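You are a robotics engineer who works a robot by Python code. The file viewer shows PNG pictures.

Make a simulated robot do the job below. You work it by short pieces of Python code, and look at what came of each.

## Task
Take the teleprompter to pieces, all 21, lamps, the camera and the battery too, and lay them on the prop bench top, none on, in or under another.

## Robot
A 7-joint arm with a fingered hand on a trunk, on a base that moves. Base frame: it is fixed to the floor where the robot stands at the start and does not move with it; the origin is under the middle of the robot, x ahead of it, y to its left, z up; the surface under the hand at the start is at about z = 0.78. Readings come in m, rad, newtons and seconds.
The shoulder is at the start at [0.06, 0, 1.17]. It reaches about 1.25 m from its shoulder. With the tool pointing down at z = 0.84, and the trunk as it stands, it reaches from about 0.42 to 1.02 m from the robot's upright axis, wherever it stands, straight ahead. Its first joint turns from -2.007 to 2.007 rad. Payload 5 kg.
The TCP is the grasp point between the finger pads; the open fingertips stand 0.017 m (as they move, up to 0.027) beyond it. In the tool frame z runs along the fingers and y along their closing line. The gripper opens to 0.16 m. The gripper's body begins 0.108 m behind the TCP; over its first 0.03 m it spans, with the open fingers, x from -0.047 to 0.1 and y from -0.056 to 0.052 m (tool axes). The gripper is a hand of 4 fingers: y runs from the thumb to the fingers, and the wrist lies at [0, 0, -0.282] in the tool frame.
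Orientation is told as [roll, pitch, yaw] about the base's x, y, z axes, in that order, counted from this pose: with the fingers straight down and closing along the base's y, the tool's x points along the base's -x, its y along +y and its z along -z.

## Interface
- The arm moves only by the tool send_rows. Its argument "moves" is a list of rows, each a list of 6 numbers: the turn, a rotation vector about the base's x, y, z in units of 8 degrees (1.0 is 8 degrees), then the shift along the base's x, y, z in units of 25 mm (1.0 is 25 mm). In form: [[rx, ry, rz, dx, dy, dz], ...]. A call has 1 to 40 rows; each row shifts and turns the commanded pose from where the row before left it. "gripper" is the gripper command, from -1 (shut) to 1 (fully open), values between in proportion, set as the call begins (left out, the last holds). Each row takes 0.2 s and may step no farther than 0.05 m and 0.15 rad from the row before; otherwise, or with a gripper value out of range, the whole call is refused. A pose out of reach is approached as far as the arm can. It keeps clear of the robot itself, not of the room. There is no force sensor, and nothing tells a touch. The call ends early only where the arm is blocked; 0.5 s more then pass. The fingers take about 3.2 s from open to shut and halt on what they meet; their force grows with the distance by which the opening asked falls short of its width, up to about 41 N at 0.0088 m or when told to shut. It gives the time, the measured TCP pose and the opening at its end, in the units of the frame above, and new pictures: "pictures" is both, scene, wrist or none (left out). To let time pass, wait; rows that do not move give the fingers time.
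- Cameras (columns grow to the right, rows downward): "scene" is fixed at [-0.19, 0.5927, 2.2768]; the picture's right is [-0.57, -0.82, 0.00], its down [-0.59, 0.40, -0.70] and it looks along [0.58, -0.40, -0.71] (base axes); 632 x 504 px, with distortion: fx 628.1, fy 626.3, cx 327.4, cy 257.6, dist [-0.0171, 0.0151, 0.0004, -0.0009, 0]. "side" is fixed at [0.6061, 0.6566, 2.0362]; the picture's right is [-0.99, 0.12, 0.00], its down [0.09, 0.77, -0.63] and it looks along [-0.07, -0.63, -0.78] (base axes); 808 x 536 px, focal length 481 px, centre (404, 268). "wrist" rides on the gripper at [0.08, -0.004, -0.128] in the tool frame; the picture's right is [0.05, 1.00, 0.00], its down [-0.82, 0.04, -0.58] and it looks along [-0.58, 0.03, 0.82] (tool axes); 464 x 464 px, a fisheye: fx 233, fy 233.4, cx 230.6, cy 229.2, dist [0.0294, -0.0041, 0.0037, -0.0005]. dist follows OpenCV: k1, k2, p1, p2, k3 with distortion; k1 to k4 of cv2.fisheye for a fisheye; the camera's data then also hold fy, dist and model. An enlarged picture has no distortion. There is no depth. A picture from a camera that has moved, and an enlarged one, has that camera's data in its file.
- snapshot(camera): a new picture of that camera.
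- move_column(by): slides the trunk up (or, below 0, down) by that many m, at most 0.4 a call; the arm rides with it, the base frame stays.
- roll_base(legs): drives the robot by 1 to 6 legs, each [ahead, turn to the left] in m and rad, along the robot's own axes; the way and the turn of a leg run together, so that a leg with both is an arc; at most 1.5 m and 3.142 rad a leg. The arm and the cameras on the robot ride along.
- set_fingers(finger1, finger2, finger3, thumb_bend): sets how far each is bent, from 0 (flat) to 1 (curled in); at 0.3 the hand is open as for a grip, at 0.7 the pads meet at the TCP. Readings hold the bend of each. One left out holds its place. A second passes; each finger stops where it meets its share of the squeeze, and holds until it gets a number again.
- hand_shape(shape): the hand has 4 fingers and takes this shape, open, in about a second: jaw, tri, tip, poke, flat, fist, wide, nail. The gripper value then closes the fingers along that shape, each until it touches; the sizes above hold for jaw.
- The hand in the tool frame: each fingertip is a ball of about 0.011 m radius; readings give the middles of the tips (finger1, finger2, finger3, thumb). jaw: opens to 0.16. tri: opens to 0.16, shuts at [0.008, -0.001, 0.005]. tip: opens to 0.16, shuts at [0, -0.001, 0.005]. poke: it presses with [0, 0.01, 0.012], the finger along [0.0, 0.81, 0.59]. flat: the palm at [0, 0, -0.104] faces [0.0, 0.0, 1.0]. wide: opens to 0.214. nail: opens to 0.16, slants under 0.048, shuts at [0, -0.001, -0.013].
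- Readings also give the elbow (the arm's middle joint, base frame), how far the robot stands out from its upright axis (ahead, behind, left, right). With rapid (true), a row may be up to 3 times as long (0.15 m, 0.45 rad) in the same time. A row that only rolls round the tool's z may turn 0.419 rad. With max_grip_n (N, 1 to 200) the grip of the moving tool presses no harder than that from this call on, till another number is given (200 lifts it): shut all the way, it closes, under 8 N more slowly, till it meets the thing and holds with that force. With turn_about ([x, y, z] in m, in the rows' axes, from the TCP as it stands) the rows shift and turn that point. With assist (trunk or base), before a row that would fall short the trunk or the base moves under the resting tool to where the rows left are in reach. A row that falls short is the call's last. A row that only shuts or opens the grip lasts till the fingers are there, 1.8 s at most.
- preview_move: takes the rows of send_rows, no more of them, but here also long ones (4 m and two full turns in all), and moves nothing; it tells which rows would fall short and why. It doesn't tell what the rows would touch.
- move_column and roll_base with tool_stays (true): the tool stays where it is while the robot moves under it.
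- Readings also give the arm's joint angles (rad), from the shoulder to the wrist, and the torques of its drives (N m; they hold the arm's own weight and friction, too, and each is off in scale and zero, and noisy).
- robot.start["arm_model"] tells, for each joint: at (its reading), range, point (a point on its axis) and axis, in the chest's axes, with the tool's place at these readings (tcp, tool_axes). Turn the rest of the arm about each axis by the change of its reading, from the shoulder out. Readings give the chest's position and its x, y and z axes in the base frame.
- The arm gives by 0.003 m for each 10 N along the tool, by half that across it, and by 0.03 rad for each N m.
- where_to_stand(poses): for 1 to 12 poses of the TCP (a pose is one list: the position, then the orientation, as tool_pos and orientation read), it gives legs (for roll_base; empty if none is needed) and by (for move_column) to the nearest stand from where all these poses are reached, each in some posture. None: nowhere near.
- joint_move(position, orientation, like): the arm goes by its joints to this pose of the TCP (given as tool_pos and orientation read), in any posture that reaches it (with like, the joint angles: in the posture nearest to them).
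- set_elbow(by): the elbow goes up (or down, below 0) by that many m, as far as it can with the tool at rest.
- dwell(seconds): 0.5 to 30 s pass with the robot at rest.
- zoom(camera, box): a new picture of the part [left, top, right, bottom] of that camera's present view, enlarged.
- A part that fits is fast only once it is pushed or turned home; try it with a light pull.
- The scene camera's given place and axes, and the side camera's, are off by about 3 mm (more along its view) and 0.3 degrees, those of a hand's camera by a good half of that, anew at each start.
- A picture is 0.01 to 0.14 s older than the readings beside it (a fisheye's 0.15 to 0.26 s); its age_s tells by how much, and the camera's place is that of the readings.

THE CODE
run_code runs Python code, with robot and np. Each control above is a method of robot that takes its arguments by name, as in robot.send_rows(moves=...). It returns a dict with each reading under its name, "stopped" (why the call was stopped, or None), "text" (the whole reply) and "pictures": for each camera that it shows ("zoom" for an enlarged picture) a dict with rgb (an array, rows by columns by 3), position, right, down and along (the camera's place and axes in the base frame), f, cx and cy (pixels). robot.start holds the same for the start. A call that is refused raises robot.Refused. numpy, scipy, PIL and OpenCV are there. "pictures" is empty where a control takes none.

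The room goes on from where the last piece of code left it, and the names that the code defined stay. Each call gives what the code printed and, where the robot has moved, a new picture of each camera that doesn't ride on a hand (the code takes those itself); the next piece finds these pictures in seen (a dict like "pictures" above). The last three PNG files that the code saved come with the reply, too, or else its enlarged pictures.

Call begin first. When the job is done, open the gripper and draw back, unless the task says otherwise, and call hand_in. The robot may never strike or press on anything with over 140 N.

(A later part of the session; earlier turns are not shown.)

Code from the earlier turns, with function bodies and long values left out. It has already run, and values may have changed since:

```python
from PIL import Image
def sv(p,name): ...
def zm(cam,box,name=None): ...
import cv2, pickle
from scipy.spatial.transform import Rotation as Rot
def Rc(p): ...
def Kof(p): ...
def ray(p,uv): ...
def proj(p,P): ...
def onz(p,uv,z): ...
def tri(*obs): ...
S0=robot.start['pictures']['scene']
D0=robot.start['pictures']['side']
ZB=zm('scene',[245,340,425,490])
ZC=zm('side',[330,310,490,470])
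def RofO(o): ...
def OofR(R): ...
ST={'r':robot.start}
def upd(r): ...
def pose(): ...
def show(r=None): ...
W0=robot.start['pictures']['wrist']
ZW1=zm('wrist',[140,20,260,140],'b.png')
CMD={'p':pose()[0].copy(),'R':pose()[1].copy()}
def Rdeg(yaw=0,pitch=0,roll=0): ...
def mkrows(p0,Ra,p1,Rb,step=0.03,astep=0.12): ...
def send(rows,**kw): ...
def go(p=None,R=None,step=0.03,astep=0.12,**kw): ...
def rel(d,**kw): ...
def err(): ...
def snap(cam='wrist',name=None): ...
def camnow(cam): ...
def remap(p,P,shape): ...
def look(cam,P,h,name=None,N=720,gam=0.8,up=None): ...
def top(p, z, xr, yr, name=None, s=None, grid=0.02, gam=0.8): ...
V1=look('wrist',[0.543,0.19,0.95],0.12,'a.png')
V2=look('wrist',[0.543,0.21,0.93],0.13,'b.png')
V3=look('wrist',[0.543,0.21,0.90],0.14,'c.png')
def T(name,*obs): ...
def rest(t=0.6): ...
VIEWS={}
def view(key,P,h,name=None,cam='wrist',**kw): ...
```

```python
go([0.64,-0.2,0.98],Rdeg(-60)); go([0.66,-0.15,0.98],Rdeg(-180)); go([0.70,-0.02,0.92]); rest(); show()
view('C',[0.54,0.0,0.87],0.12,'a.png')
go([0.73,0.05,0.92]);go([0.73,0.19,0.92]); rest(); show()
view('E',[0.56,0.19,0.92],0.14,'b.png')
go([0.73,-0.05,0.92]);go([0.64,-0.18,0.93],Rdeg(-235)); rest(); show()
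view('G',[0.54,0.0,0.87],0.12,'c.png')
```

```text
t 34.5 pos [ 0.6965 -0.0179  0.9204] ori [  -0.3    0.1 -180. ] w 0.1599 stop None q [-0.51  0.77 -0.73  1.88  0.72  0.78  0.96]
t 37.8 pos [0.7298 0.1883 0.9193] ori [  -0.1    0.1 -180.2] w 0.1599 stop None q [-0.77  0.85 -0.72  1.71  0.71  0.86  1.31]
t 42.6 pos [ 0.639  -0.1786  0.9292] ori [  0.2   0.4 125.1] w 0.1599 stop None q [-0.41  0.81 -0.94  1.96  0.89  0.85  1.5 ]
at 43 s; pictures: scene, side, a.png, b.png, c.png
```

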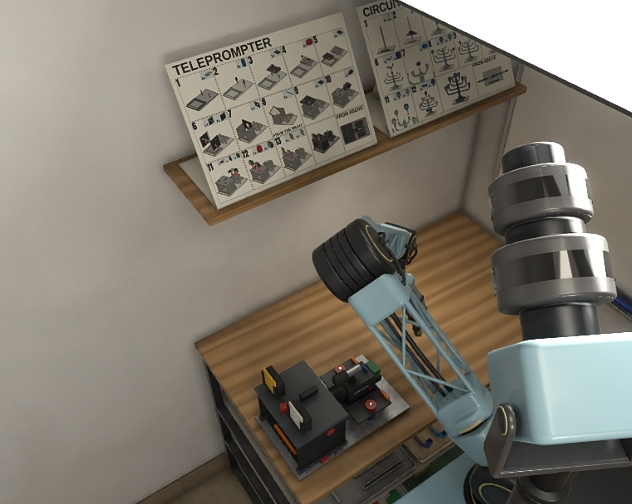

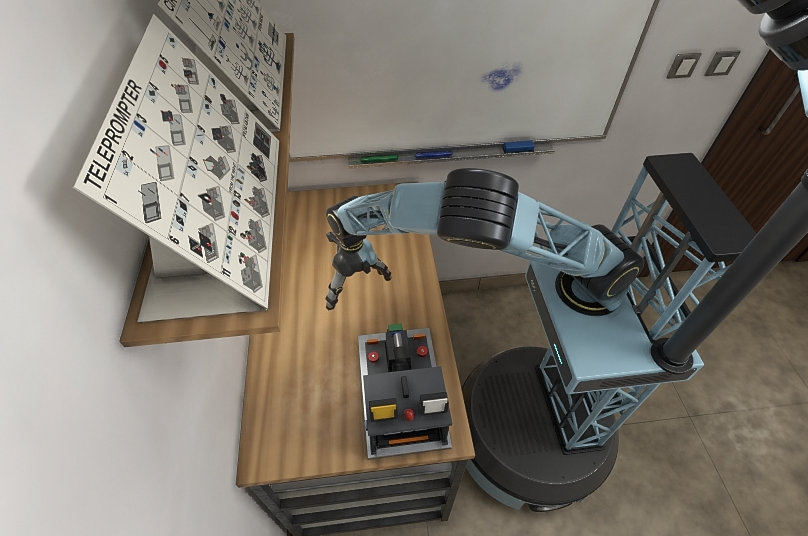

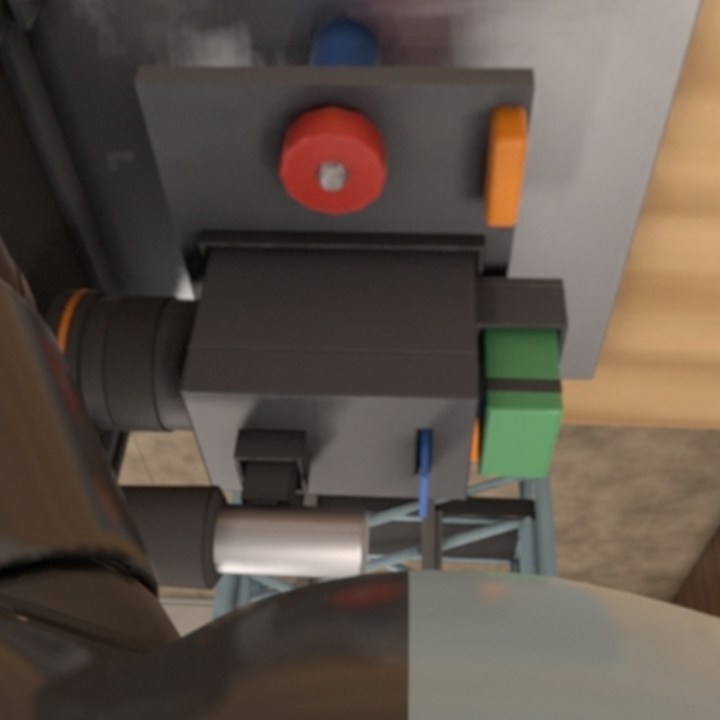

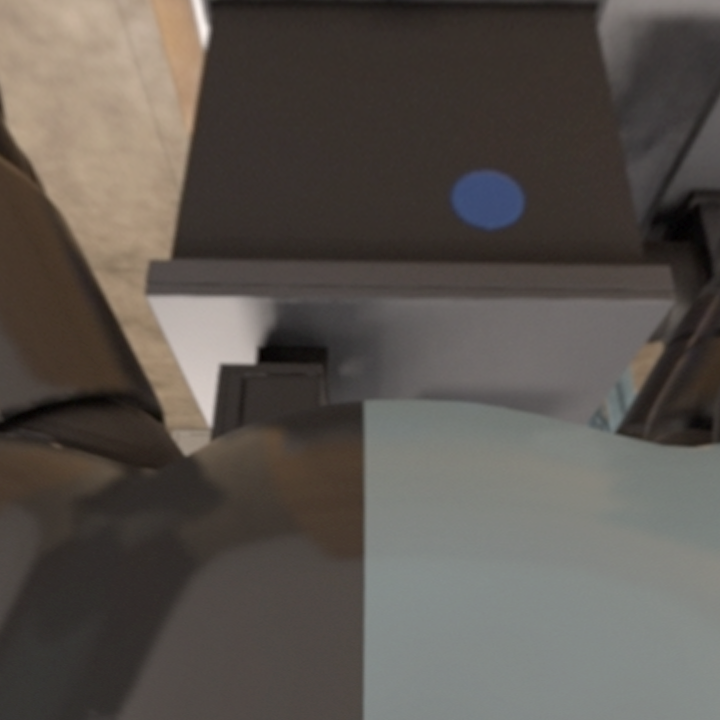

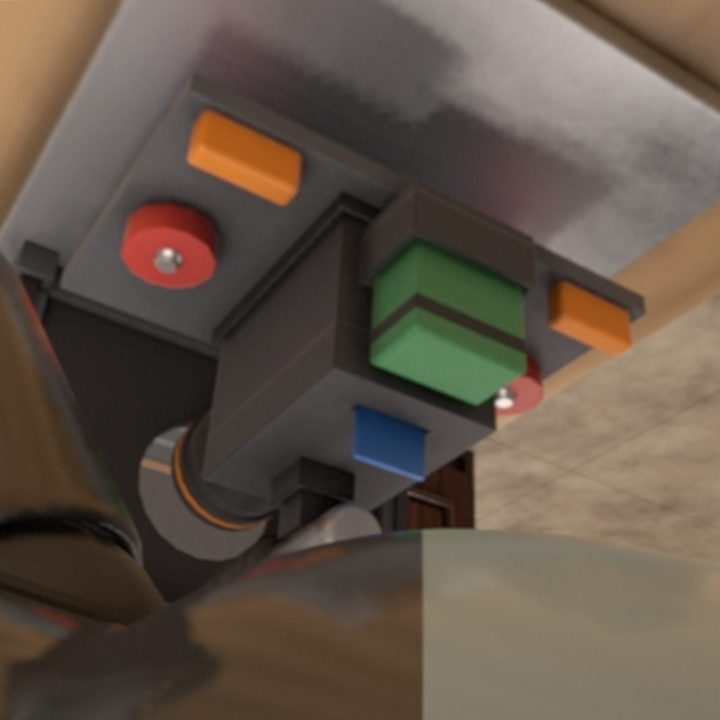

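```python
for k,n in zip(['F1','F2','F3'],'abc'): sv(VIEWS[k],n+'.png')
print(ST['r']['elbow'])
```

```text
[0.4225, 0.1166, 1.4933]
at 43 s; pictures: a.png, b.png, c.png
```

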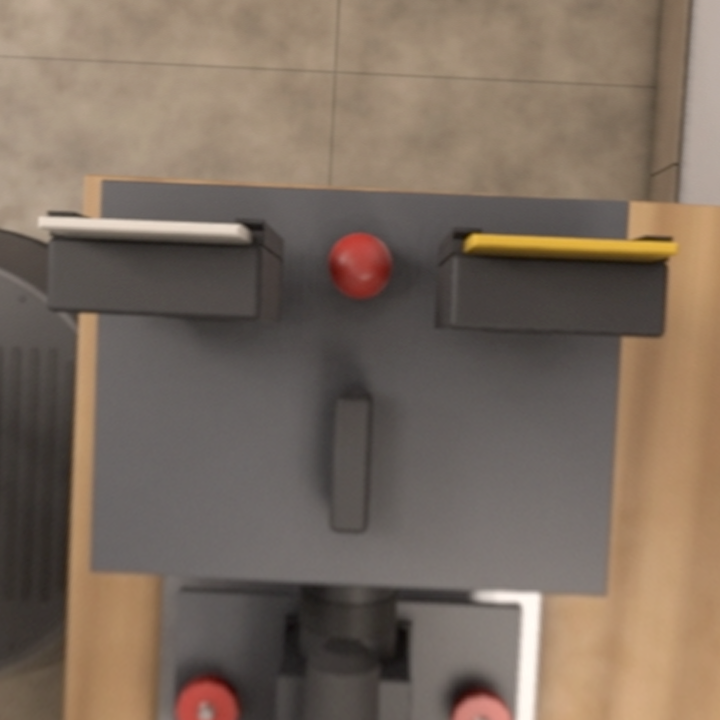

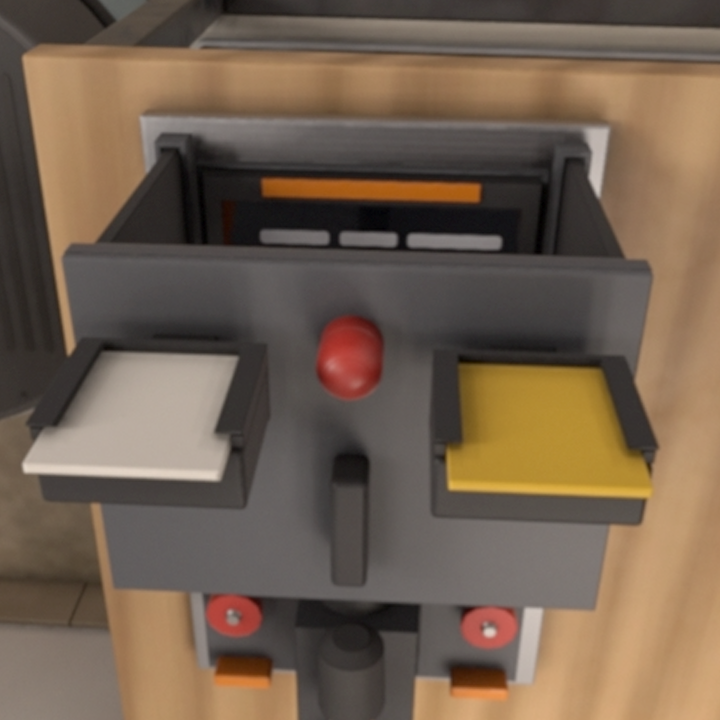

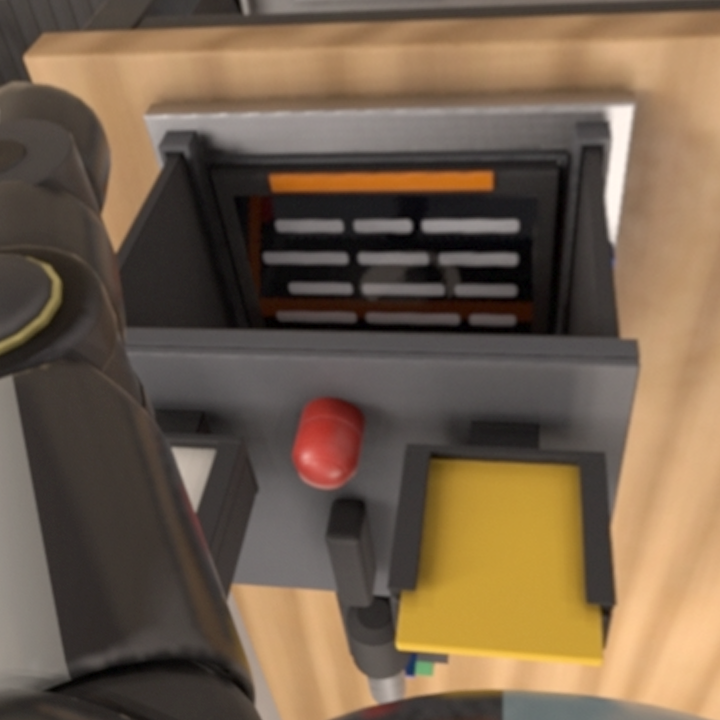

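```python
from scipy.optimize import least_squares
ZB['cam']='scene'; ZC['cam']='side'; VIEWS['ZB']=ZB; VIEWS['ZC']=ZC
S0['cam']='scene'; D0['cam']='side'; VIEWS['S0']=S0; VIEWS['D0']=D0
OBS={
'bolt+x':{'A':(569,343),'C':(331,178),'D':(191,440),'G':(167,263),'F2':(489,630),'ZB':(332,95)},
'bolt-x':{'A':(163,326),'B':(412,169),'G':(504,401),'F2':(233,619),'F1':(204,715),'ZB':(435,214),'ZC':(445,135)},
'sledB-x':{'B':(233,74),'G':(643,315),'A':(115,472),'ZB':(503,207)},
'sledF-x':{'A':(121,164),'B':(582,100),'ZB':(392,277)},
'sledF+x':{'A':(623,186),'C':(137,83),'G':(60,288),'D':(212,483)},
'sledB+x':{'C':(533,84),'G':(192,95),'D':(51,347)},
'baseB-x':{'A':(97,571),'C':(597,379),'F2':(199,667),'ZB':(565,226),'ZC':(468,61)},
'baseB+x':{'A':(607,590),'B':(104,502),'F2':(532,684),'ZB':(405,47)},
'camB+x':{'A':(464,493),'C':(476,397),'G':(335,368),'B':(259,518)},
'camB-x':{'A':(263,486),'B':(268,351),'C':(467,498),'G':(496,430)},
'camF+x':{'A':(480,196),'C':(182,391),'G':(203,479)},
'camF-x':{'A':(273,186),'B':(563,358)},
'batB+x':{'A':(422,574),'B':(177,482),'C':(560,408),'G':(415,345)},
'batB-x':{'A':(297,571),'B':(178,372),'C':(548,477),'G':(527,371)},
'roofF-x':{'F1':(102,181),'F2':(64,257),'ZB':(190,355),'ZC':(546,382)},
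'roofF+x':{'F1':(629,201),'F2':(651,275),'F3':(639,363),'E':(146,295),'ZB':(45,160),'ZC':(264,418)},
'roofB+x':{'F1':(607,595),'F2':(595,609),'E':(674,299),'ZB':(212,68),'ZC':(247,219)},
'roofB-x':{'F1':(91,571),'F2':(113,587),'ZB':(360,249),'ZC':(509,190)},
'benchF-x':{'F1':(85,176),'F2':(22,55),'F3':(25,59),'ZC':(620,487)},
'baseF-x':{'F2':(141,117),'F3':(145,115),'ZB':(196,466),'ZC':(543,460)},
'baseF+x':{'F2':(610,127),'F3':(635,103),'ZB':(47,258),'ZC':(263,497)},
'gelYb-x':{'F1':(464,254),'F2':(449,490),'F3':(396,649)},
'gelYb+x':{'F1':(676,258),'F2':(650,498),'F3':(601,665)},
'gelWb-x':{'F1':(39,229),'F2':(25,473)},
'gelWb+x':{'F1':(251,244),'F2':(220,480)},
'lampYb-x':{'F1':(452,328),'F2':(434,516)},
'lampYb+x':{'F1':(664,337),'F2':(642,524)},
'lampWb-x':{'F1':(49,310),'F2':(43,501)},
'lampWb+x':{'F1':(259,320),'F2':(245,506)},
}
CAL={'wrist':np.zeros(6),'scene':np.zeros(6),'side':np.zeros(6)}
def corr(v,cal=None,extra=None):
    cal=cal or CAL; c=cal[v['cam']].copy(); q=dict(v)
    if v['cam']=='wrist': Rt=v['tool'][1]; dR=Rt@Rot.from_rotvec(c[3:]).as_matrix()@Rt.T; dp=Rt@c[:3]
    else: dR=Rot.from_rotvec(c[3:]).as_matrix(); dp=c[:3]
    if extra is not None: dR=Rot.from_rotvec(extra[3:]).as_matrix()@dR; dp=dp+extra[:3]
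    q['position']=v['position']+dp
    for k in('right','down','along'): q[k]=dR@v[k]
    return q
names=list(OBS); wv=[k for k in VIEWS if VIEWS[k]['cam']=='wrist']
X0=np.array([tri(*[(VIEWS[k],uv) for k,uv in OBS[n].items()])[0] for n in names])
def res(x):
    cal={'wrist':x[:6],'scene':x[6:12],'side':x[12:18]}; ex=x[18:18+6*len(wv)].reshape(-1,6); X=x[18+6*len(wv):].reshape(-1,3)
    vs={k:corr(v,cal,ex[wv.index(k)] if k in wv else None) for k,v in VIEWS.items()}
    r=[]
    for n,P in zip(names,X):
        for k,uv in OBS[n].items(): r+=list((proj(vs[k],P)[0]-uv)/1.5)
    r+=list(x[:3]/0.002)+list(x[3:6]/0.003)+list(x[6:9]/0.004)+list(x[9:12]/0.005)+list(x[12:15]/0.004)+list(x[15:18]/0.005)
    r+=list((ex/np.array([.0005]*3+[.0015]*3)).ravel())
    return np.array(r)
sol=least_squares(res,np.r_[np.zeros(18+6*len(wv)),X0.ravel()],loss='soft_l1',x_scale=0.001)
x=sol.x; print(np.sqrt(np.mean(res(x)**2)), x[:18].reshape(3,6)); print(x[18:18+6*len(wv)].reshape(-1,6))
PT=dict(zip(names,x[18+6*len(wv):].reshape(-1,3)))
r=res(x); i=0
for n in names:
    m=len(OBS[n]); print(n,PT[n],(1.5*np.linalg.norm(r[i:i+2*m].reshape(-1,2),axis=1)).round(1)); i+=2*m
CAL={'wrist':x[:6],'scene':x[6:12],'side':x[12:18]}
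```

```text
0.8860689464389141 [[-0.0004  0.      0.0005 -0.0048  0.0037  0.0016]
 [-0.0019  0.0053  0.0047  0.0001 -0.0028 -0.0007]
 [-0.0004 -0.0009 -0.0011  0.0025  0.0037 -0.0005]]
[[-0.0005 -0.0002 -0.0001 -0.0002  0.0004 -0.0009]
 [ 0.0001 -0.0001 -0.0002  0.0005 -0.0004  0.0006]
 [ 0.0003  0.0002  0.0003  0.0003 -0.0005  0.0004]
 [ 0.0003 -0.      0.0002 -0.0001 -0.0003  0.    ]
 [-0.0003 -0.0001 -0.0006 -0.0005  0.001   0.0003]
 [ 0.0001  0.0002  0.0002  0.0008 -0.0004 -0.0001]
 [-0.0002  0.0002  0.0001  0.0006  0.     -0.0014]
 [ 0.0002 -0.     -0.0001 -0.0001 -0.0004 -0.    ]
 [ 0.     -0.0001  0.     -0.0001  0.0008  0.0004]]
bolt+x [0.6087 0.0094 0.8555] [0.6 1.6 1.1 0.7 0.7 0.4]
bolt-x [0.4727 0.0081 0.8564] [0.6 1.8 1.3 0.3 2.5 0.7 0.7]
sledB-x [ 0.4534 -0.046   0.8395] [2.1 1.5 0.5 1.7]
sledF-x [0.4527 0.0625 0.8404] [0.5 1.  1.8]
sledF+x [0.6276 0.0642 0.8396] [0.3 0.8 1.4 1.9]
sledB+x [ 0.6282 -0.0446  0.8393] [1.1 2.2 0.5]
baseB-x [ 0.4344 -0.0997  0.7928] [0.8 4.2 0.2 2.3 0.3]
baseB+x [ 0.6481 -0.0963  0.7949] [0.3 0.3 0.3 0.6]
camB+x [ 0.5697 -0.0328  0.9017] [0.7 1.6 1.6 3. ]
camB-x [ 0.5125 -0.0336  0.9019] [0.7 0.9 0.7 0.8]
camF+x [0.5689 0.051  0.9019] [0.5 0.3 0.8]
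camF-x [0.5116 0.0506 0.9015] [0.4 0.5]
batB+x [ 0.5594 -0.0575  0.8997] [ 0.6  1.8  7.  11.6]
batB-x [ 0.5226 -0.0591  0.8981] [1.4 4.  1.9 2. ]
roofF-x [0.4409 0.2515 0.9384] [0.7 1.2 1.6 1.6]
roofF+x [0.6359 0.2539 0.9383] [0.8 2.1 1.7 0.6 0.9 0.9]
roofB+x [0.6377 0.1059 0.9379] [0.4 0.4 0.3 2.3 1.2]
roofB-x [0.4416 0.1043 0.9381] [0.4 0.2 0.1 0.7]
benchF-x [0.3744 0.2811 0.7798] [0.6 1.9 0.7 0.7]
baseF-x [0.431  0.2583 0.7931] [0.3 1.4 1.8 0.5]
baseF+x [0.6455 0.261  0.7933] [0.6 0.  1.  0.6]
gelYb-x [0.569  0.2235 1.0203] [7.1 3.2 1.4]
gelYb+x [0.6232 0.225  1.0207] [0.2 0.3 0.4]
gelWb-x [0.4537 0.2241 1.0216] [0.3 0.3]
gelWb+x [0.5088 0.2231 1.0192] [4.4 6.4]
lampYb-x [0.5667 0.2034 1.0057] [0.6 0.6]
lampYb+x [0.6273 0.204  1.0054] [0.4 0.4]
lampWb-x [0.4507 0.2027 1.0066] [0.6 0.6]
lampWb+x [0.5109 0.2029 1.0047] [0.3 0.3]
at 43 s; pictures: none, as the robot has not moved
```

```python
_look=look
def look(cam,P,h,name=None,**kw):
    v=_look(cam,P,h,name,**kw); v['cam']=cam; v['tool']=pose(); q=corr(v); s=dict(v['src']); s['cam']=cam; s['tool']=v['tool']; q['src']=corr(s); return q
CV={k:corr(v) for k,v in VIEWS.items()}
def gv(w): return float(np.clip(w/0.08-1,-1,1))
def grip(w,n=1,**kw):
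    r=send([[0]*6]*n,gripper=gv(w),**kw); return r
def tips(): 
    r=ST['r']; return np.array(r['fingertips'])
def hs(): r=ST['r']; print('w',r['gripper_width'],'bend',r['bend'],'tips',tips().round(4).tolist())
def shape(s): return upd(robot.hand_shape(shape=s))
go([0.62,-0.22,1.0],Rdeg(-160)); go([0.58,-0.22,1.0],Rdeg(-90)); show(); print(ST['r']['elbow'])
shape('tip'); hs()
for w in [0.1,0.06,0.03,0.0]:
    grip(w); rest(0.5); hs()
v=look('side',CMD['p']+[0,0,0.07],0.14,'a.png',up=[0,0,1]); snap('wrist','c.png')
shape('nail'); hs()
for w in [0.1,0.06,0.045,0.03,0.015,0.0]:
    grip(w); rest(0.5); hs()
v=look('side',CMD['p']+[0,0,0.07],0.14,'b.png',up=[0,0,1])
```

```text
t 47.9 pos [ 0.5799 -0.2181  1.0019] ori [  0.2   0.  -89.8] w 0.1599 stop None q [ 0.01  0.44 -0.47  2.05  0.3   0.71 -0.67]
[0.3108, -0.0207, 1.6058]
w 0.1599 bend [0.02, 0.3, 0.02, 0.27] tips [[0.0297, 0.1246, -0.0143], [0.0004, 0.0895, 0.0056], [-0.0303, 0.1242, -0.0138], [0.0003, -0.0931, 0.004]]
w 0.0994 bend [0.04, 0.45, 0.07, 0.45] tips [[0.03, 0.1209, -0.0106], [0.0003, 0.0593, 0.0059], [-0.0296, 0.1179, -0.0091], [-0.0006, -0.0624, 0.0039]]
w 0.0597 bend [0.02, 0.55, 0.02, 0.55] tips [[0.0303, 0.1243, -0.0153], [0.0008, 0.0402, 0.006], [-0.0301, 0.1252, -0.0149], [-0.0001, -0.0432, 0.0049]]
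w 0.0304 bend [0.03, 0.63, 0.02, 0.62] tips [[0.0306, 0.1225, -0.0121], [0.0002, 0.0262, 0.0069], [-0.0306, 0.1238, -0.0141], [0.0004, -0.028, 0.0039]]
w 0.0 bend [0.14, 0.71, 0.17, 0.7] tips [[0.0301, 0.1098, -0.0025], [-0.0001, 0.0093, 0.0059], [-0.0301, 0.1039, 0.001], [-0.0001, -0.0067, 0.0033]]
w 0.1588 bend [0.02, 0.35, 0.02, 0.32] tips [[0.0296, 0.124, -0.0141], [-0.0009, 0.0795, 0.0104], [-0.0294, 0.1238, -0.014], [-0.0006, -0.0831, 0.0078]]
w 0.0991 bend [0.02, 0.45, 0.02, 0.45] tips [[0.0299, 0.1239, -0.0144], [0.0001, 0.0601, 0.0063], [-0.0296, 0.1237, -0.0151], [0.0002, -0.0621, 0.0039]]
w 0.0597 bend [0.01, 0.57, 0.02, 0.42] tips [[0.0305, 0.1249, -0.0147], [0.0004, 0.0398, -0.0033], [-0.0303, 0.1249, -0.0146], [0.0004, -0.0425, -0.0049]]
w 0.047 bend [0.06, 0.63, 0.01, 0.47] tips [[0.0306, 0.1178, -0.009], [0.0003, 0.0333, -0.0114], [-0.0304, 0.1238, -0.0141], [-0.0002, -0.0347, -0.0138]]
w 0.0299 bend [0.01, 0.68, 0.03, 0.53] tips [[0.0291, 0.1246, -0.0157], [-0.0007, 0.0249, -0.0114], [-0.0296, 0.1214, -0.012], [-0.0002, -0.0281, -0.0139]]
w 0.0146 bend [0.02, 0.71, 0.02, 0.57] tips [[0.0302, 0.1234, -0.0124], [-0.001, 0.018, -0.0107], [-0.0301, 0.1251, -0.014], [-0.0005, -0.0208, -0.013]]
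w 0.0003 bend [0.18, 0.76, 0.17, 0.86] tips [[0.0296, 0.1032, 0.0004], [0.0001, 0.0061, -0.0134], [-0.0301, 0.1072, -0.0014], [-0.0001, -0.0089, -0.0147]]
at 71 s; pictures: scene, side, a.png, c.png, b.png
```

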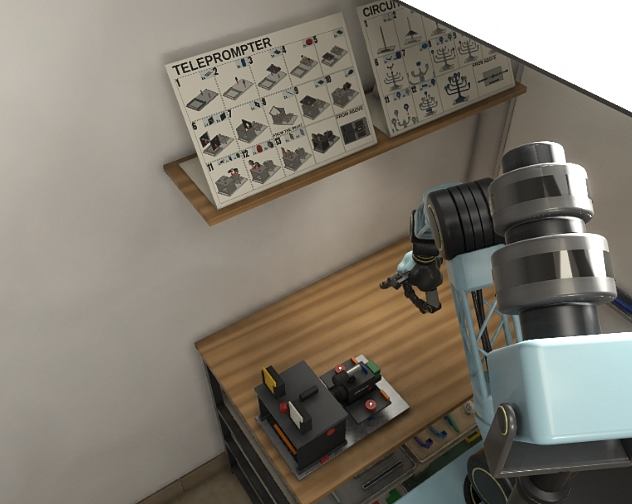

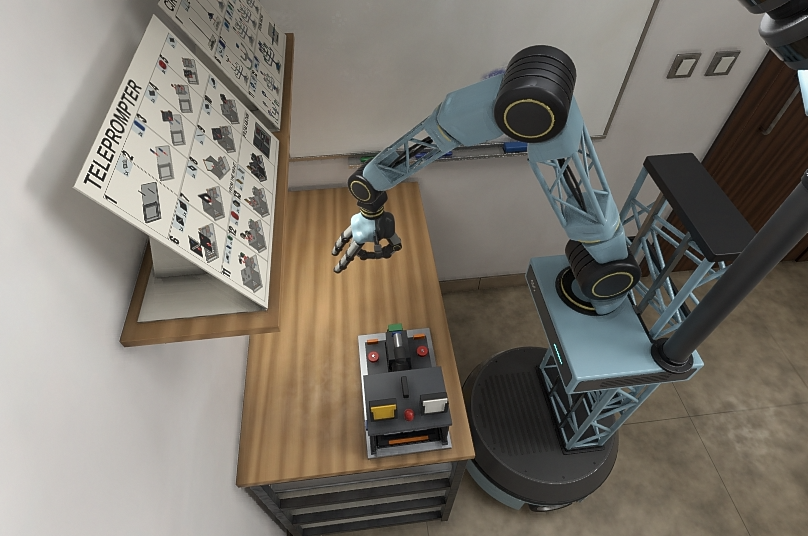

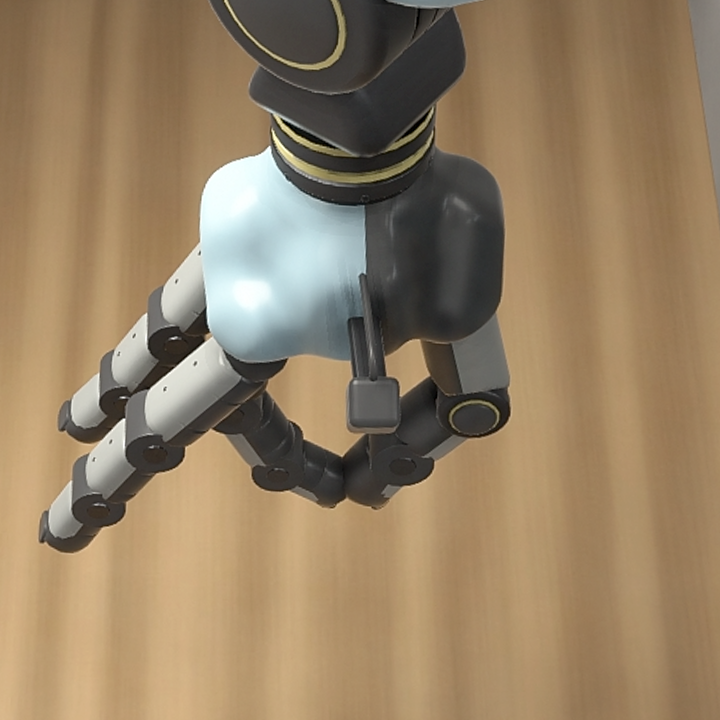

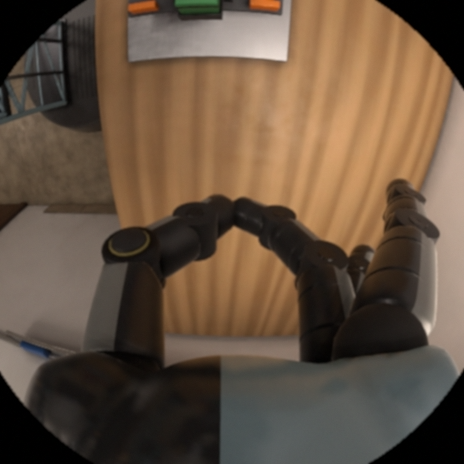

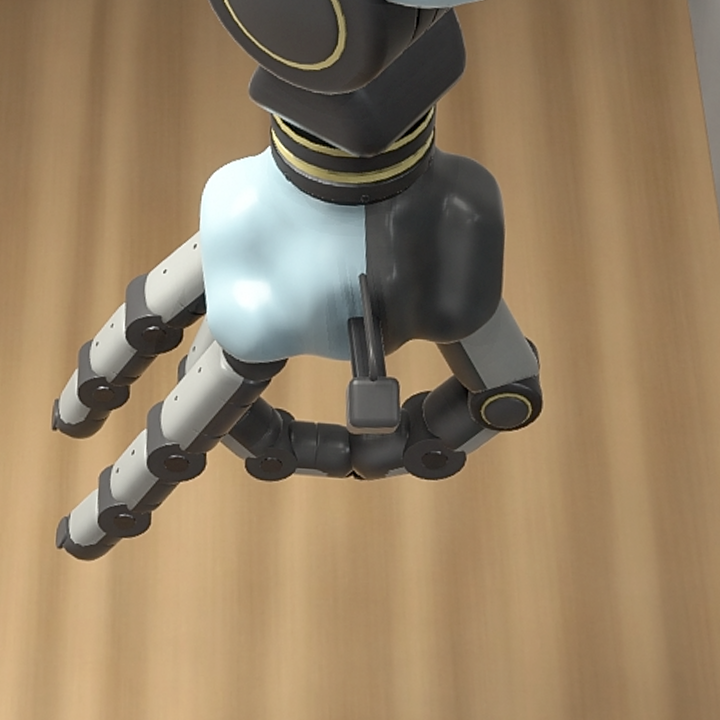

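```python
YM=0.65
TIP=np.array([0,-0.001,0.005])
def gt(P,R=None,off=None,**kw):
    R=CMD['R'] if R is None else R; off=TIP if off is None else off
    return go(np.array(P,float)-R@off,R,**kw)
def tipnow(off=None):
    p,R=pose(); return p+R@(TIP if off is None else off)
def fine(tol=0.0006,n=2):
    for i in range(n):
        rest(0.5); p,R=pose(); e,a=err()
        if np.linalg.norm(e)<tol and np.linalg.norm(a)<0.35: return
        tp,tR=CMD['p'],CMD['R']; CMD['p'],CMD['R']=p,R; go(tp,tR)
    rest(0.5)
def wtips():
    p,R=pose(); return p+tips()@R.T
def mark(v,Ps,name,col=(0,255,0)):
    im=np.ascontiguousarray(v['rgb'].copy())
    for u in proj(v,Ps): cv2.drawMarker(im,(int(round(u[0])),int(round(u[1]))),col,cv2.MARKER_CROSS,12,1)
    Image.fromarray(im).save(name)
shape('tip'); grip(0.075)
gt([0.58,-0.2,1.08]); gt([0.596,0.2265,1.08],Rdeg(-90+YM)); gt([0.596,0.2265,1.045],step=0.015); fine(); show(); hs(); print(tipnow(),wtips(),ST['r']['elbow'])
v=look('wrist',[0.596,0.2265,1.02],0.06); 
mark(v,[[0.569,0.2245,1.0207],[0.6232,0.225,1.0207],[0.569,0.2285,1.0207],[0.6232,0.229,1.0207],*wtips()[[1,3]]],'a.png'); G1=v
look('side',[0.596,0.2265,1.03],0.1,'b.png')
```

```text
t 82.4 pos [0.5972 0.2264 1.0494] ori [  0.   -0.1 -89.7] w 0.0748 stop None q [-0.66  0.38 -0.32  1.97  0.16  0.81  0.25]
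w 0.0748 bend [0.02, 0.51, 0.01, 0.51] tips [[0.0302, 0.1242, -0.015], [-0.0006, 0.048, 0.0059], [-0.0302, 0.1257, -0.0149], [-0.0006, -0.0508, 0.004]]
[0.5962 0.2264 1.0444] [[0.7213 0.2572 1.0643]
 [0.6452 0.226  1.0435]
 [0.723  0.1968 1.0644]
 [0.5464 0.2255 1.0454]] [0.2455, 0.1243, 1.6189]
at 82 s; pictures: scene, side, a.png, b.png
```

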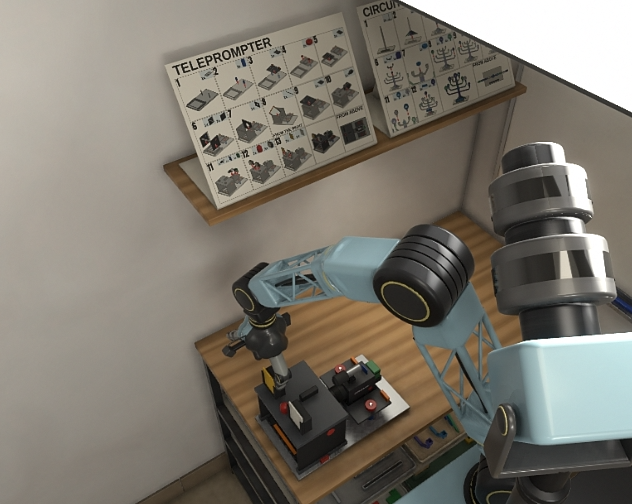

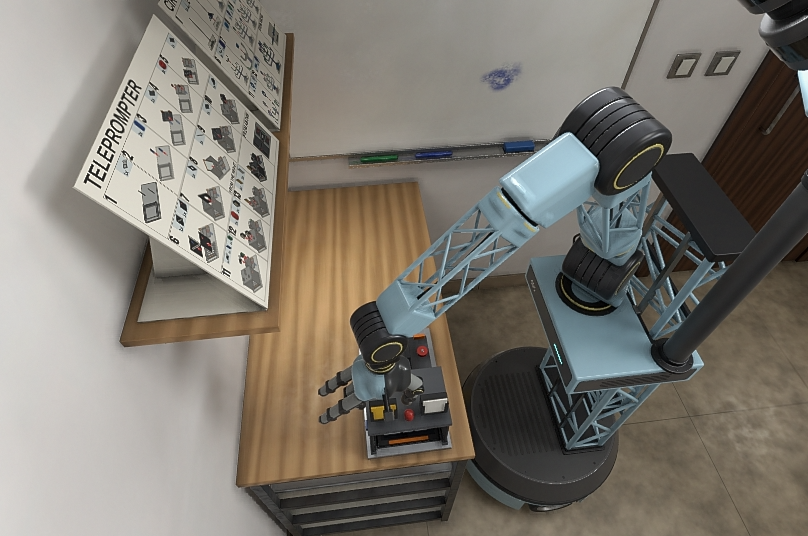

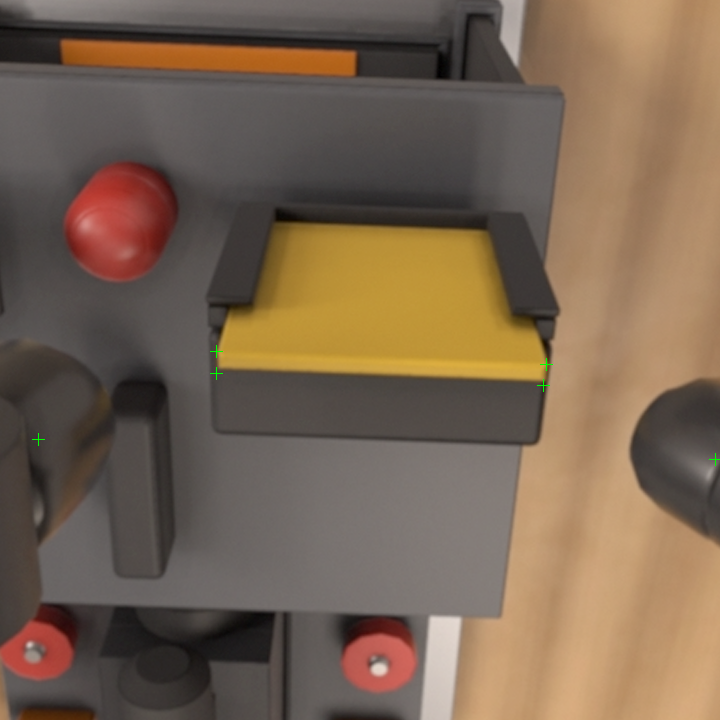

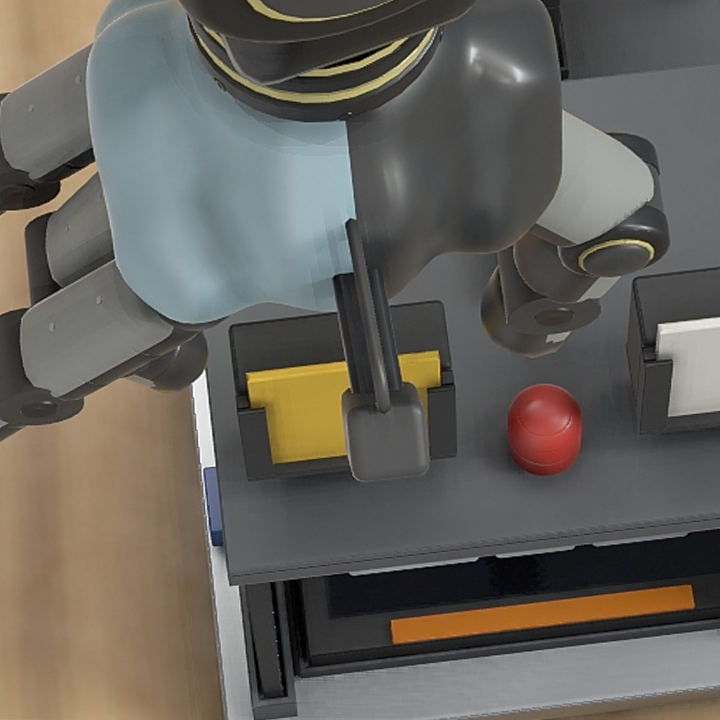

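```python
grip(0.068)
gt([0.596,0.2268,1.0148],step=0.008); fine(); print(tipnow())
r=send([[0]*6],gripper=-1,max_grip_n=6); rest(0.5); show(); hs(); print(wtips())
v=look('wrist',[0.596,0.2265,1.01],0.06,'a.png')
rel([0,0,0.012],step=0.004); rest(0.5); show(); hs()
v=look('wrist',[0.596,0.2265,1.01],0.06,'b.png')
```

```text
[0.5967 0.2271 1.0144]
t 88.8 pos [0.5984 0.2273 1.0202] ori [  0.4   0.1 -89.1] w 0.0503 stop None q [-0.65  0.42 -0.3   1.99  0.18  0.75  0.23]
w 0.0503 bend [0.16, 0.57, 0.15, 0.58] tips [[0.0301, 0.1076, -0.0015], [0.0002, 0.0366, 0.0061], [-0.0299, 0.1089, -0.0019], [0.0005, -0.0377, 0.0037]]
[[0.7055 0.2591 1.0225]
 [0.635  0.2281 1.0144]
 [0.7077 0.1991 1.0228]
 [0.5607 0.2272 1.0162]]
t 90.4 pos [0.5967 0.2267 1.0325] ori [  0.4   0.1 -89.1] w 0.05 stop None q [-0.65  0.4  -0.31  1.98  0.17  0.77  0.24]
w 0.05 bend [0.28, 0.58, 0.27, 0.58] tips [[0.0303, 0.0943, 0.0035], [0.0002, 0.0366, 0.0061], [-0.03, 0.0946, 0.0049], [0.0005, -0.0377, 0.0037]]
at 90 s; pictures: scene, side, a.png, b.png
```

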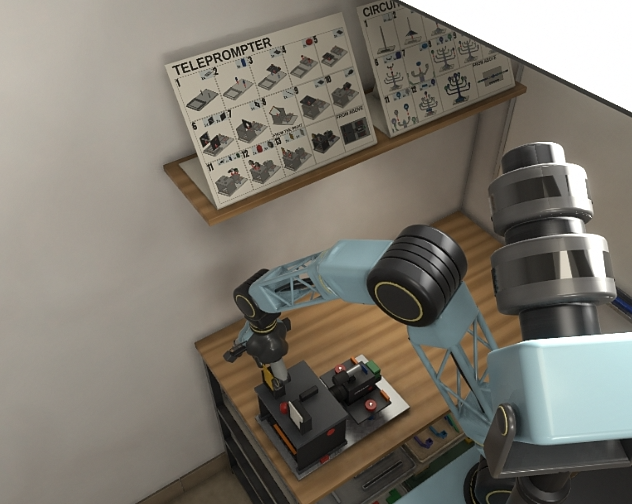

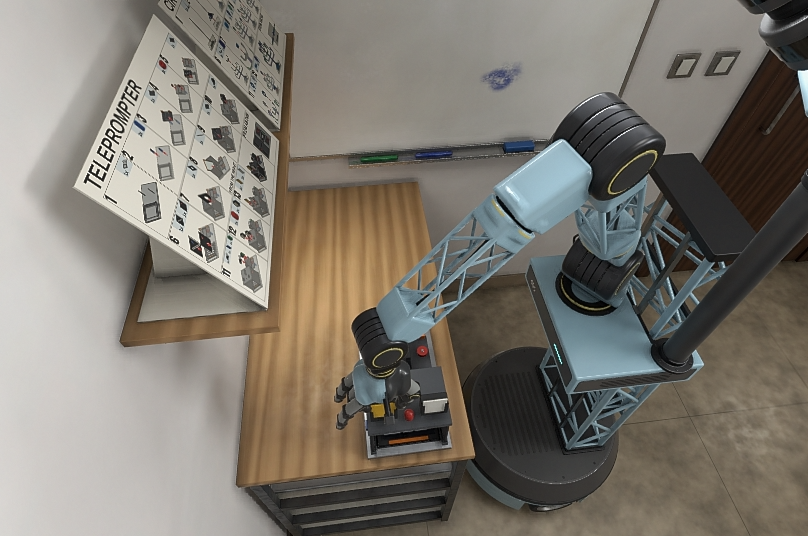

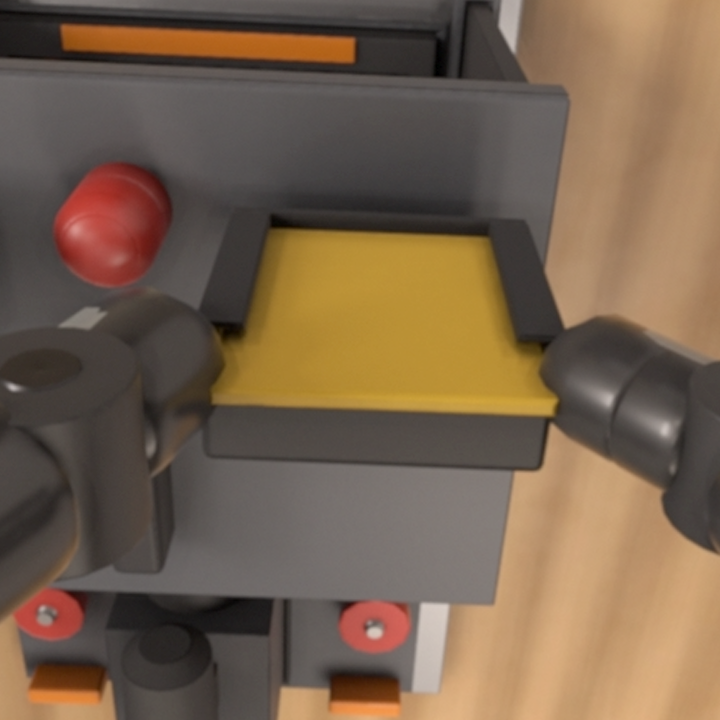

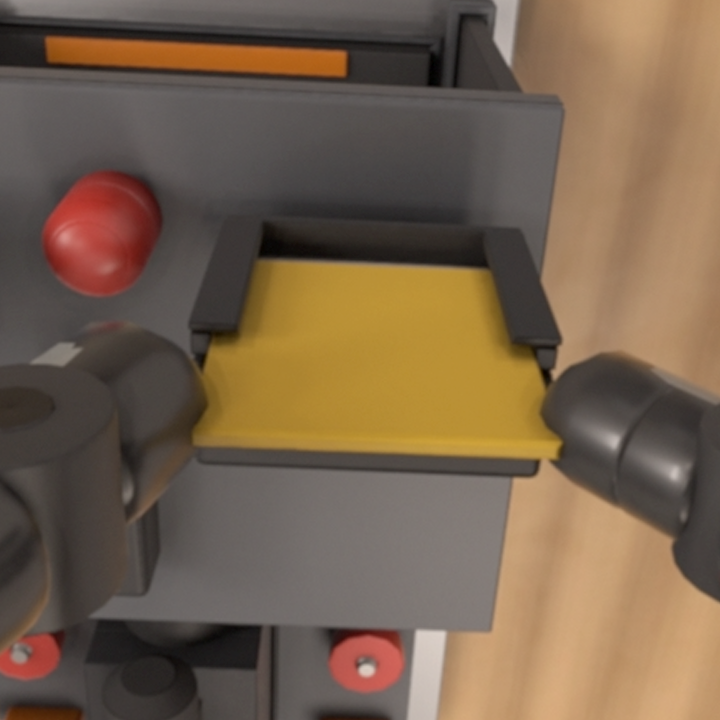

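```python
r=send([[0]*6],gripper=gv(0.044)); rest(0.5); hs()
rel([0,0,0.05],step=0.008); rest(0.5); show(); hs()
v=look('wrist',tipnow()-[0,0,0.02],0.07,'a.png')
```

```text
w 0.05 bend [0.28, 0.58, 0.27, 0.58] tips [[0.0303, 0.0943, 0.0035], [0.0002, 0.0366, 0.0061], [-0.03, 0.0946, 0.0049], [0.0005, -0.0377, 0.0037]]
t 93.5 pos [0.5978 0.2278 1.0835] ori [  0.4   0.1 -89.1] w 0.05 stop None q [-0.67  0.34 -0.32  1.94  0.13  0.87  0.26]
w 0.05 bend [0.28, 0.57, 0.27, 0.58] tips [[0.0303, 0.0943, 0.0035], [0.0002, 0.0366, 0.0061], [-0.03, 0.0946, 0.0049], [0.0005, -0.0377, 0.0037]]
at 94 s; pictures: scene, side, a.png
```

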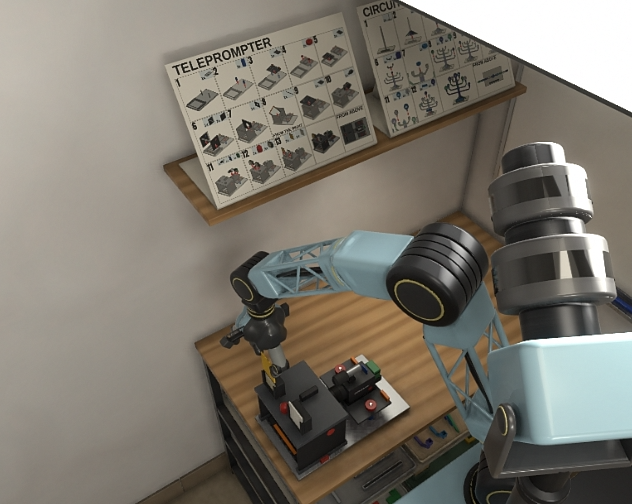

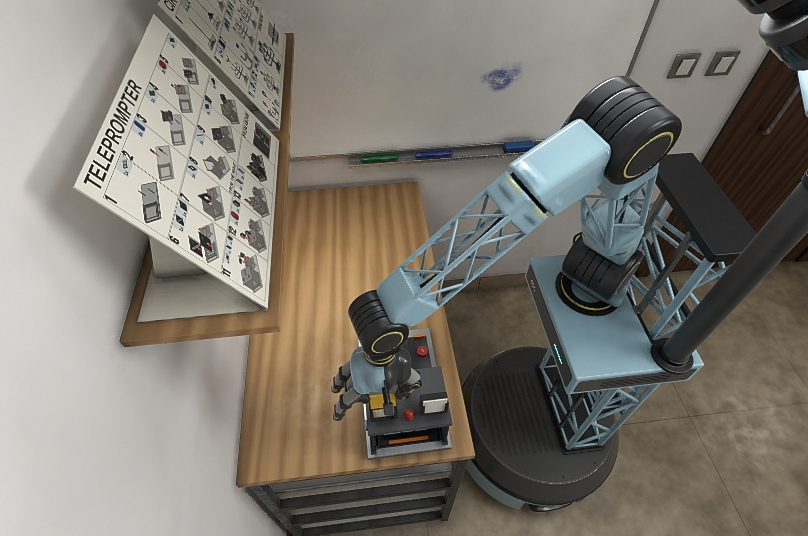

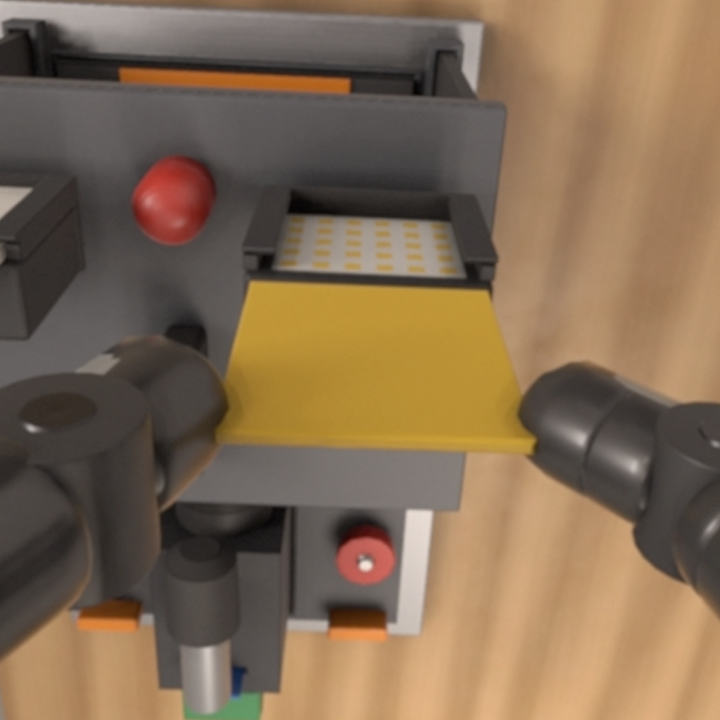

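```python
def onplane(p,uv,P0,n):
    o,d=ray(p,uv); n=np.array(n,float); return o+d*((np.array(P0)-o)@n)/(d@n)
tp=tipnow(); print(tp,[onplane(v,u,tp+[0,0.0013,0],[0,1,0])-tp for u in[(250,281),(489,289),(219,436),(534,446)]])
SC,SD=CV['S0'],CV['D0']
print(tri((SC,(164,164)),(SD,(121,343))),tri((SC,(213,220)),(SD,(278,329))),tri((SC,(527,87)),(SD,(294,34))))
for uv in [(237,484),(474,456),(417,181),(290,191)]: print(onz(SD,uv,0.78))
print(onz(SC,(461,212),0.78),onz(SC,(195,343),0.78))
def shelfgap():
    r=ST['r']; p,R=pose(); w=p+R@[0,0,-0.282]; e=np.array(r['elbow']); s=np.linspace(0,1,30)[:,None]; Q=e+(w-e)*s
    d=np.linalg.norm(Q-np.clip(Q,[0.75,-0.8,1.39],[1.0,0.25,1.9]),axis=1); return round(float(d.min()),3)
gt([0.66,0.12,1.08],Rdeg(0)); print(shelfgap())
gt([0.70,0.12,0.95]); print(shelfgap())
gt([0.86,0.12,0.87],Rdeg(0,-35)); rest(); show(); hs(); print(shelfgap(),ST['r']['elbow'])
v=look('wrist',tipnow()-[0,0,0.02],0.07,'a.png')
```

```text
[0.5968 0.2278 1.0785] [array([-0.027 ,  0.0013, -0.0558]), array([ 0.0274,  0.0013, -0.0585]), array([-0.0247,  0.0013,  0.0092]), array([0.0266, 0.0013, 0.0075])]
(array([0.9712, 0.2526, 1.4216]), [0.0027, 0.0027]) (array([0.7486, 0.2454, 1.4092]), [0.0041, 0.0041]) (array([ 0.7455, -0.69  ,  1.4169]), [0.0022, 0.0022])
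[0.9694 0.2802 0.78  ]
[0.3765 0.2824 0.78  ]
[ 0.3784 -0.7804  0.78  ]
[ 0.8716 -0.7785  0.78  ]
[ 0.96   -0.7798  0.78  ] [0.9692 0.2812 0.78  ]
0.093
0.142
t 100.2 pos [0.8568 0.1219 0.8759] ori [  0.6 -35.   -0.1] w 0.05 stop None q [-0.33  0.8  -0.18  1.84 -0.01 -0.1  -1.32]
w 0.05 bend [0.28, 0.57, 0.27, 0.58] tips [[0.0303, 0.0943, 0.0035], [0.0002, 0.0366, 0.0061], [-0.03, 0.0946, 0.0049], [0.0005, -0.0377, 0.0037]]
0.207 [0.4295, 0.1134, 1.4879]
at 100 s; pictures: scene, side, a.png
```

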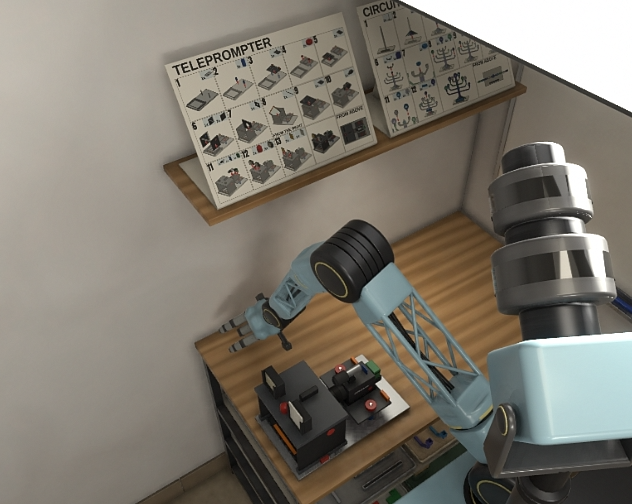

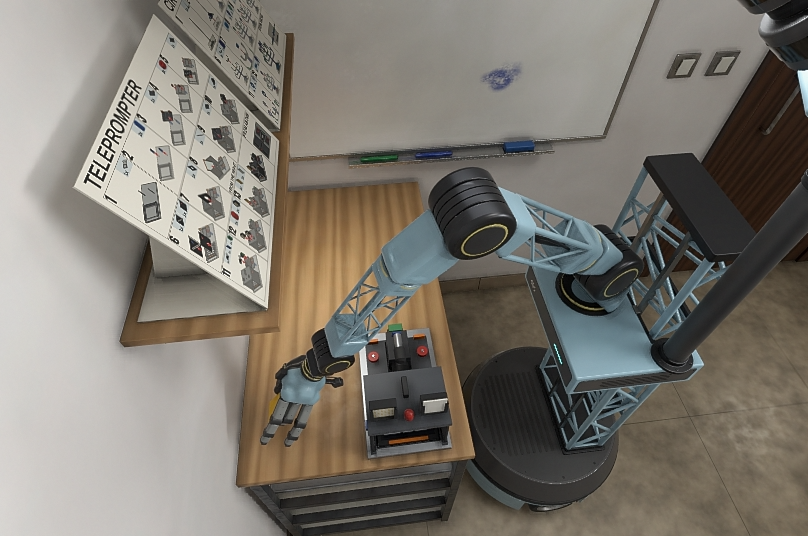

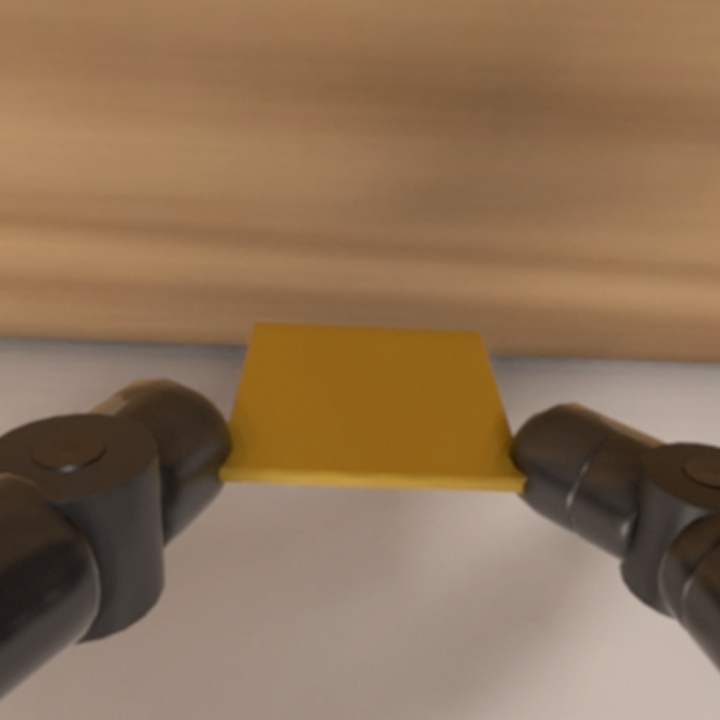

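```python
ZT=0.780
def path(PRs,off=None,step=0.02,astep=0.1,**kw):
    off=TIP if off is None else off; rows=[]
    for P,R in PRs:
        p=np.array(P,float)-R@off; rows+=mkrows(CMD['p'],CMD['R'],p,R,step,astep); CMD['p'],CMD['R']=p,R
    return send(rows,**kw)
def arcpts(foot,u,L,ths,Rs): 
    return [(np.array(foot)+L*np.sin(np.radians(t))*np.array(u)+[0,0,L*np.cos(np.radians(t))],R) for t,R in zip(ths,Rs)]
foot=np.array([0.94,0.12,ZT]); L=0.058
P,R=arcpts(foot,[-1,0,0],L,[35],[Rdeg(0,-35)])[0]
gt(P+[0,0,0.01],R,step=0.015); fine(); print(tipnow(),P)
send([[0]*6],max_grip_n=4)
gt(P,step=0.003)
ths=np.linspace(35,60,9)[1:]
path(arcpts(foot,[-1,0,0],L,ths,[Rdeg(0,-35+ (t-35)*0.6) for t in ths])); rest(); show(); hs(); print(tipnow())
v=look('wrist',tipnow()+[0.02,0,-0.01],0.07,'a.png'); look('side',tipnow(),0.08,'b.png')
```

```text
[0.9066 0.1208 0.8368] [0.9067 0.12   0.8275]
t 108.3 pos [0.8857 0.1215 0.8159] ori [  0.1 -19.8  -0.5] w 0.0497 stop None q [-0.23  0.95 -0.09  1.55  0.04  0.3  -1.41]
w 0.0497 bend [0.19, 0.58, 0.19, 0.58] tips [[0.0299, 0.1047, 0.0002], [0.0004, 0.0358, 0.0065], [-0.0299, 0.1042, 0.0003], [0.0003, -0.038, 0.0052]]
[0.8874 0.1205 0.8112]
at 108 s; pictures: scene, side, a.png, b.png
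```

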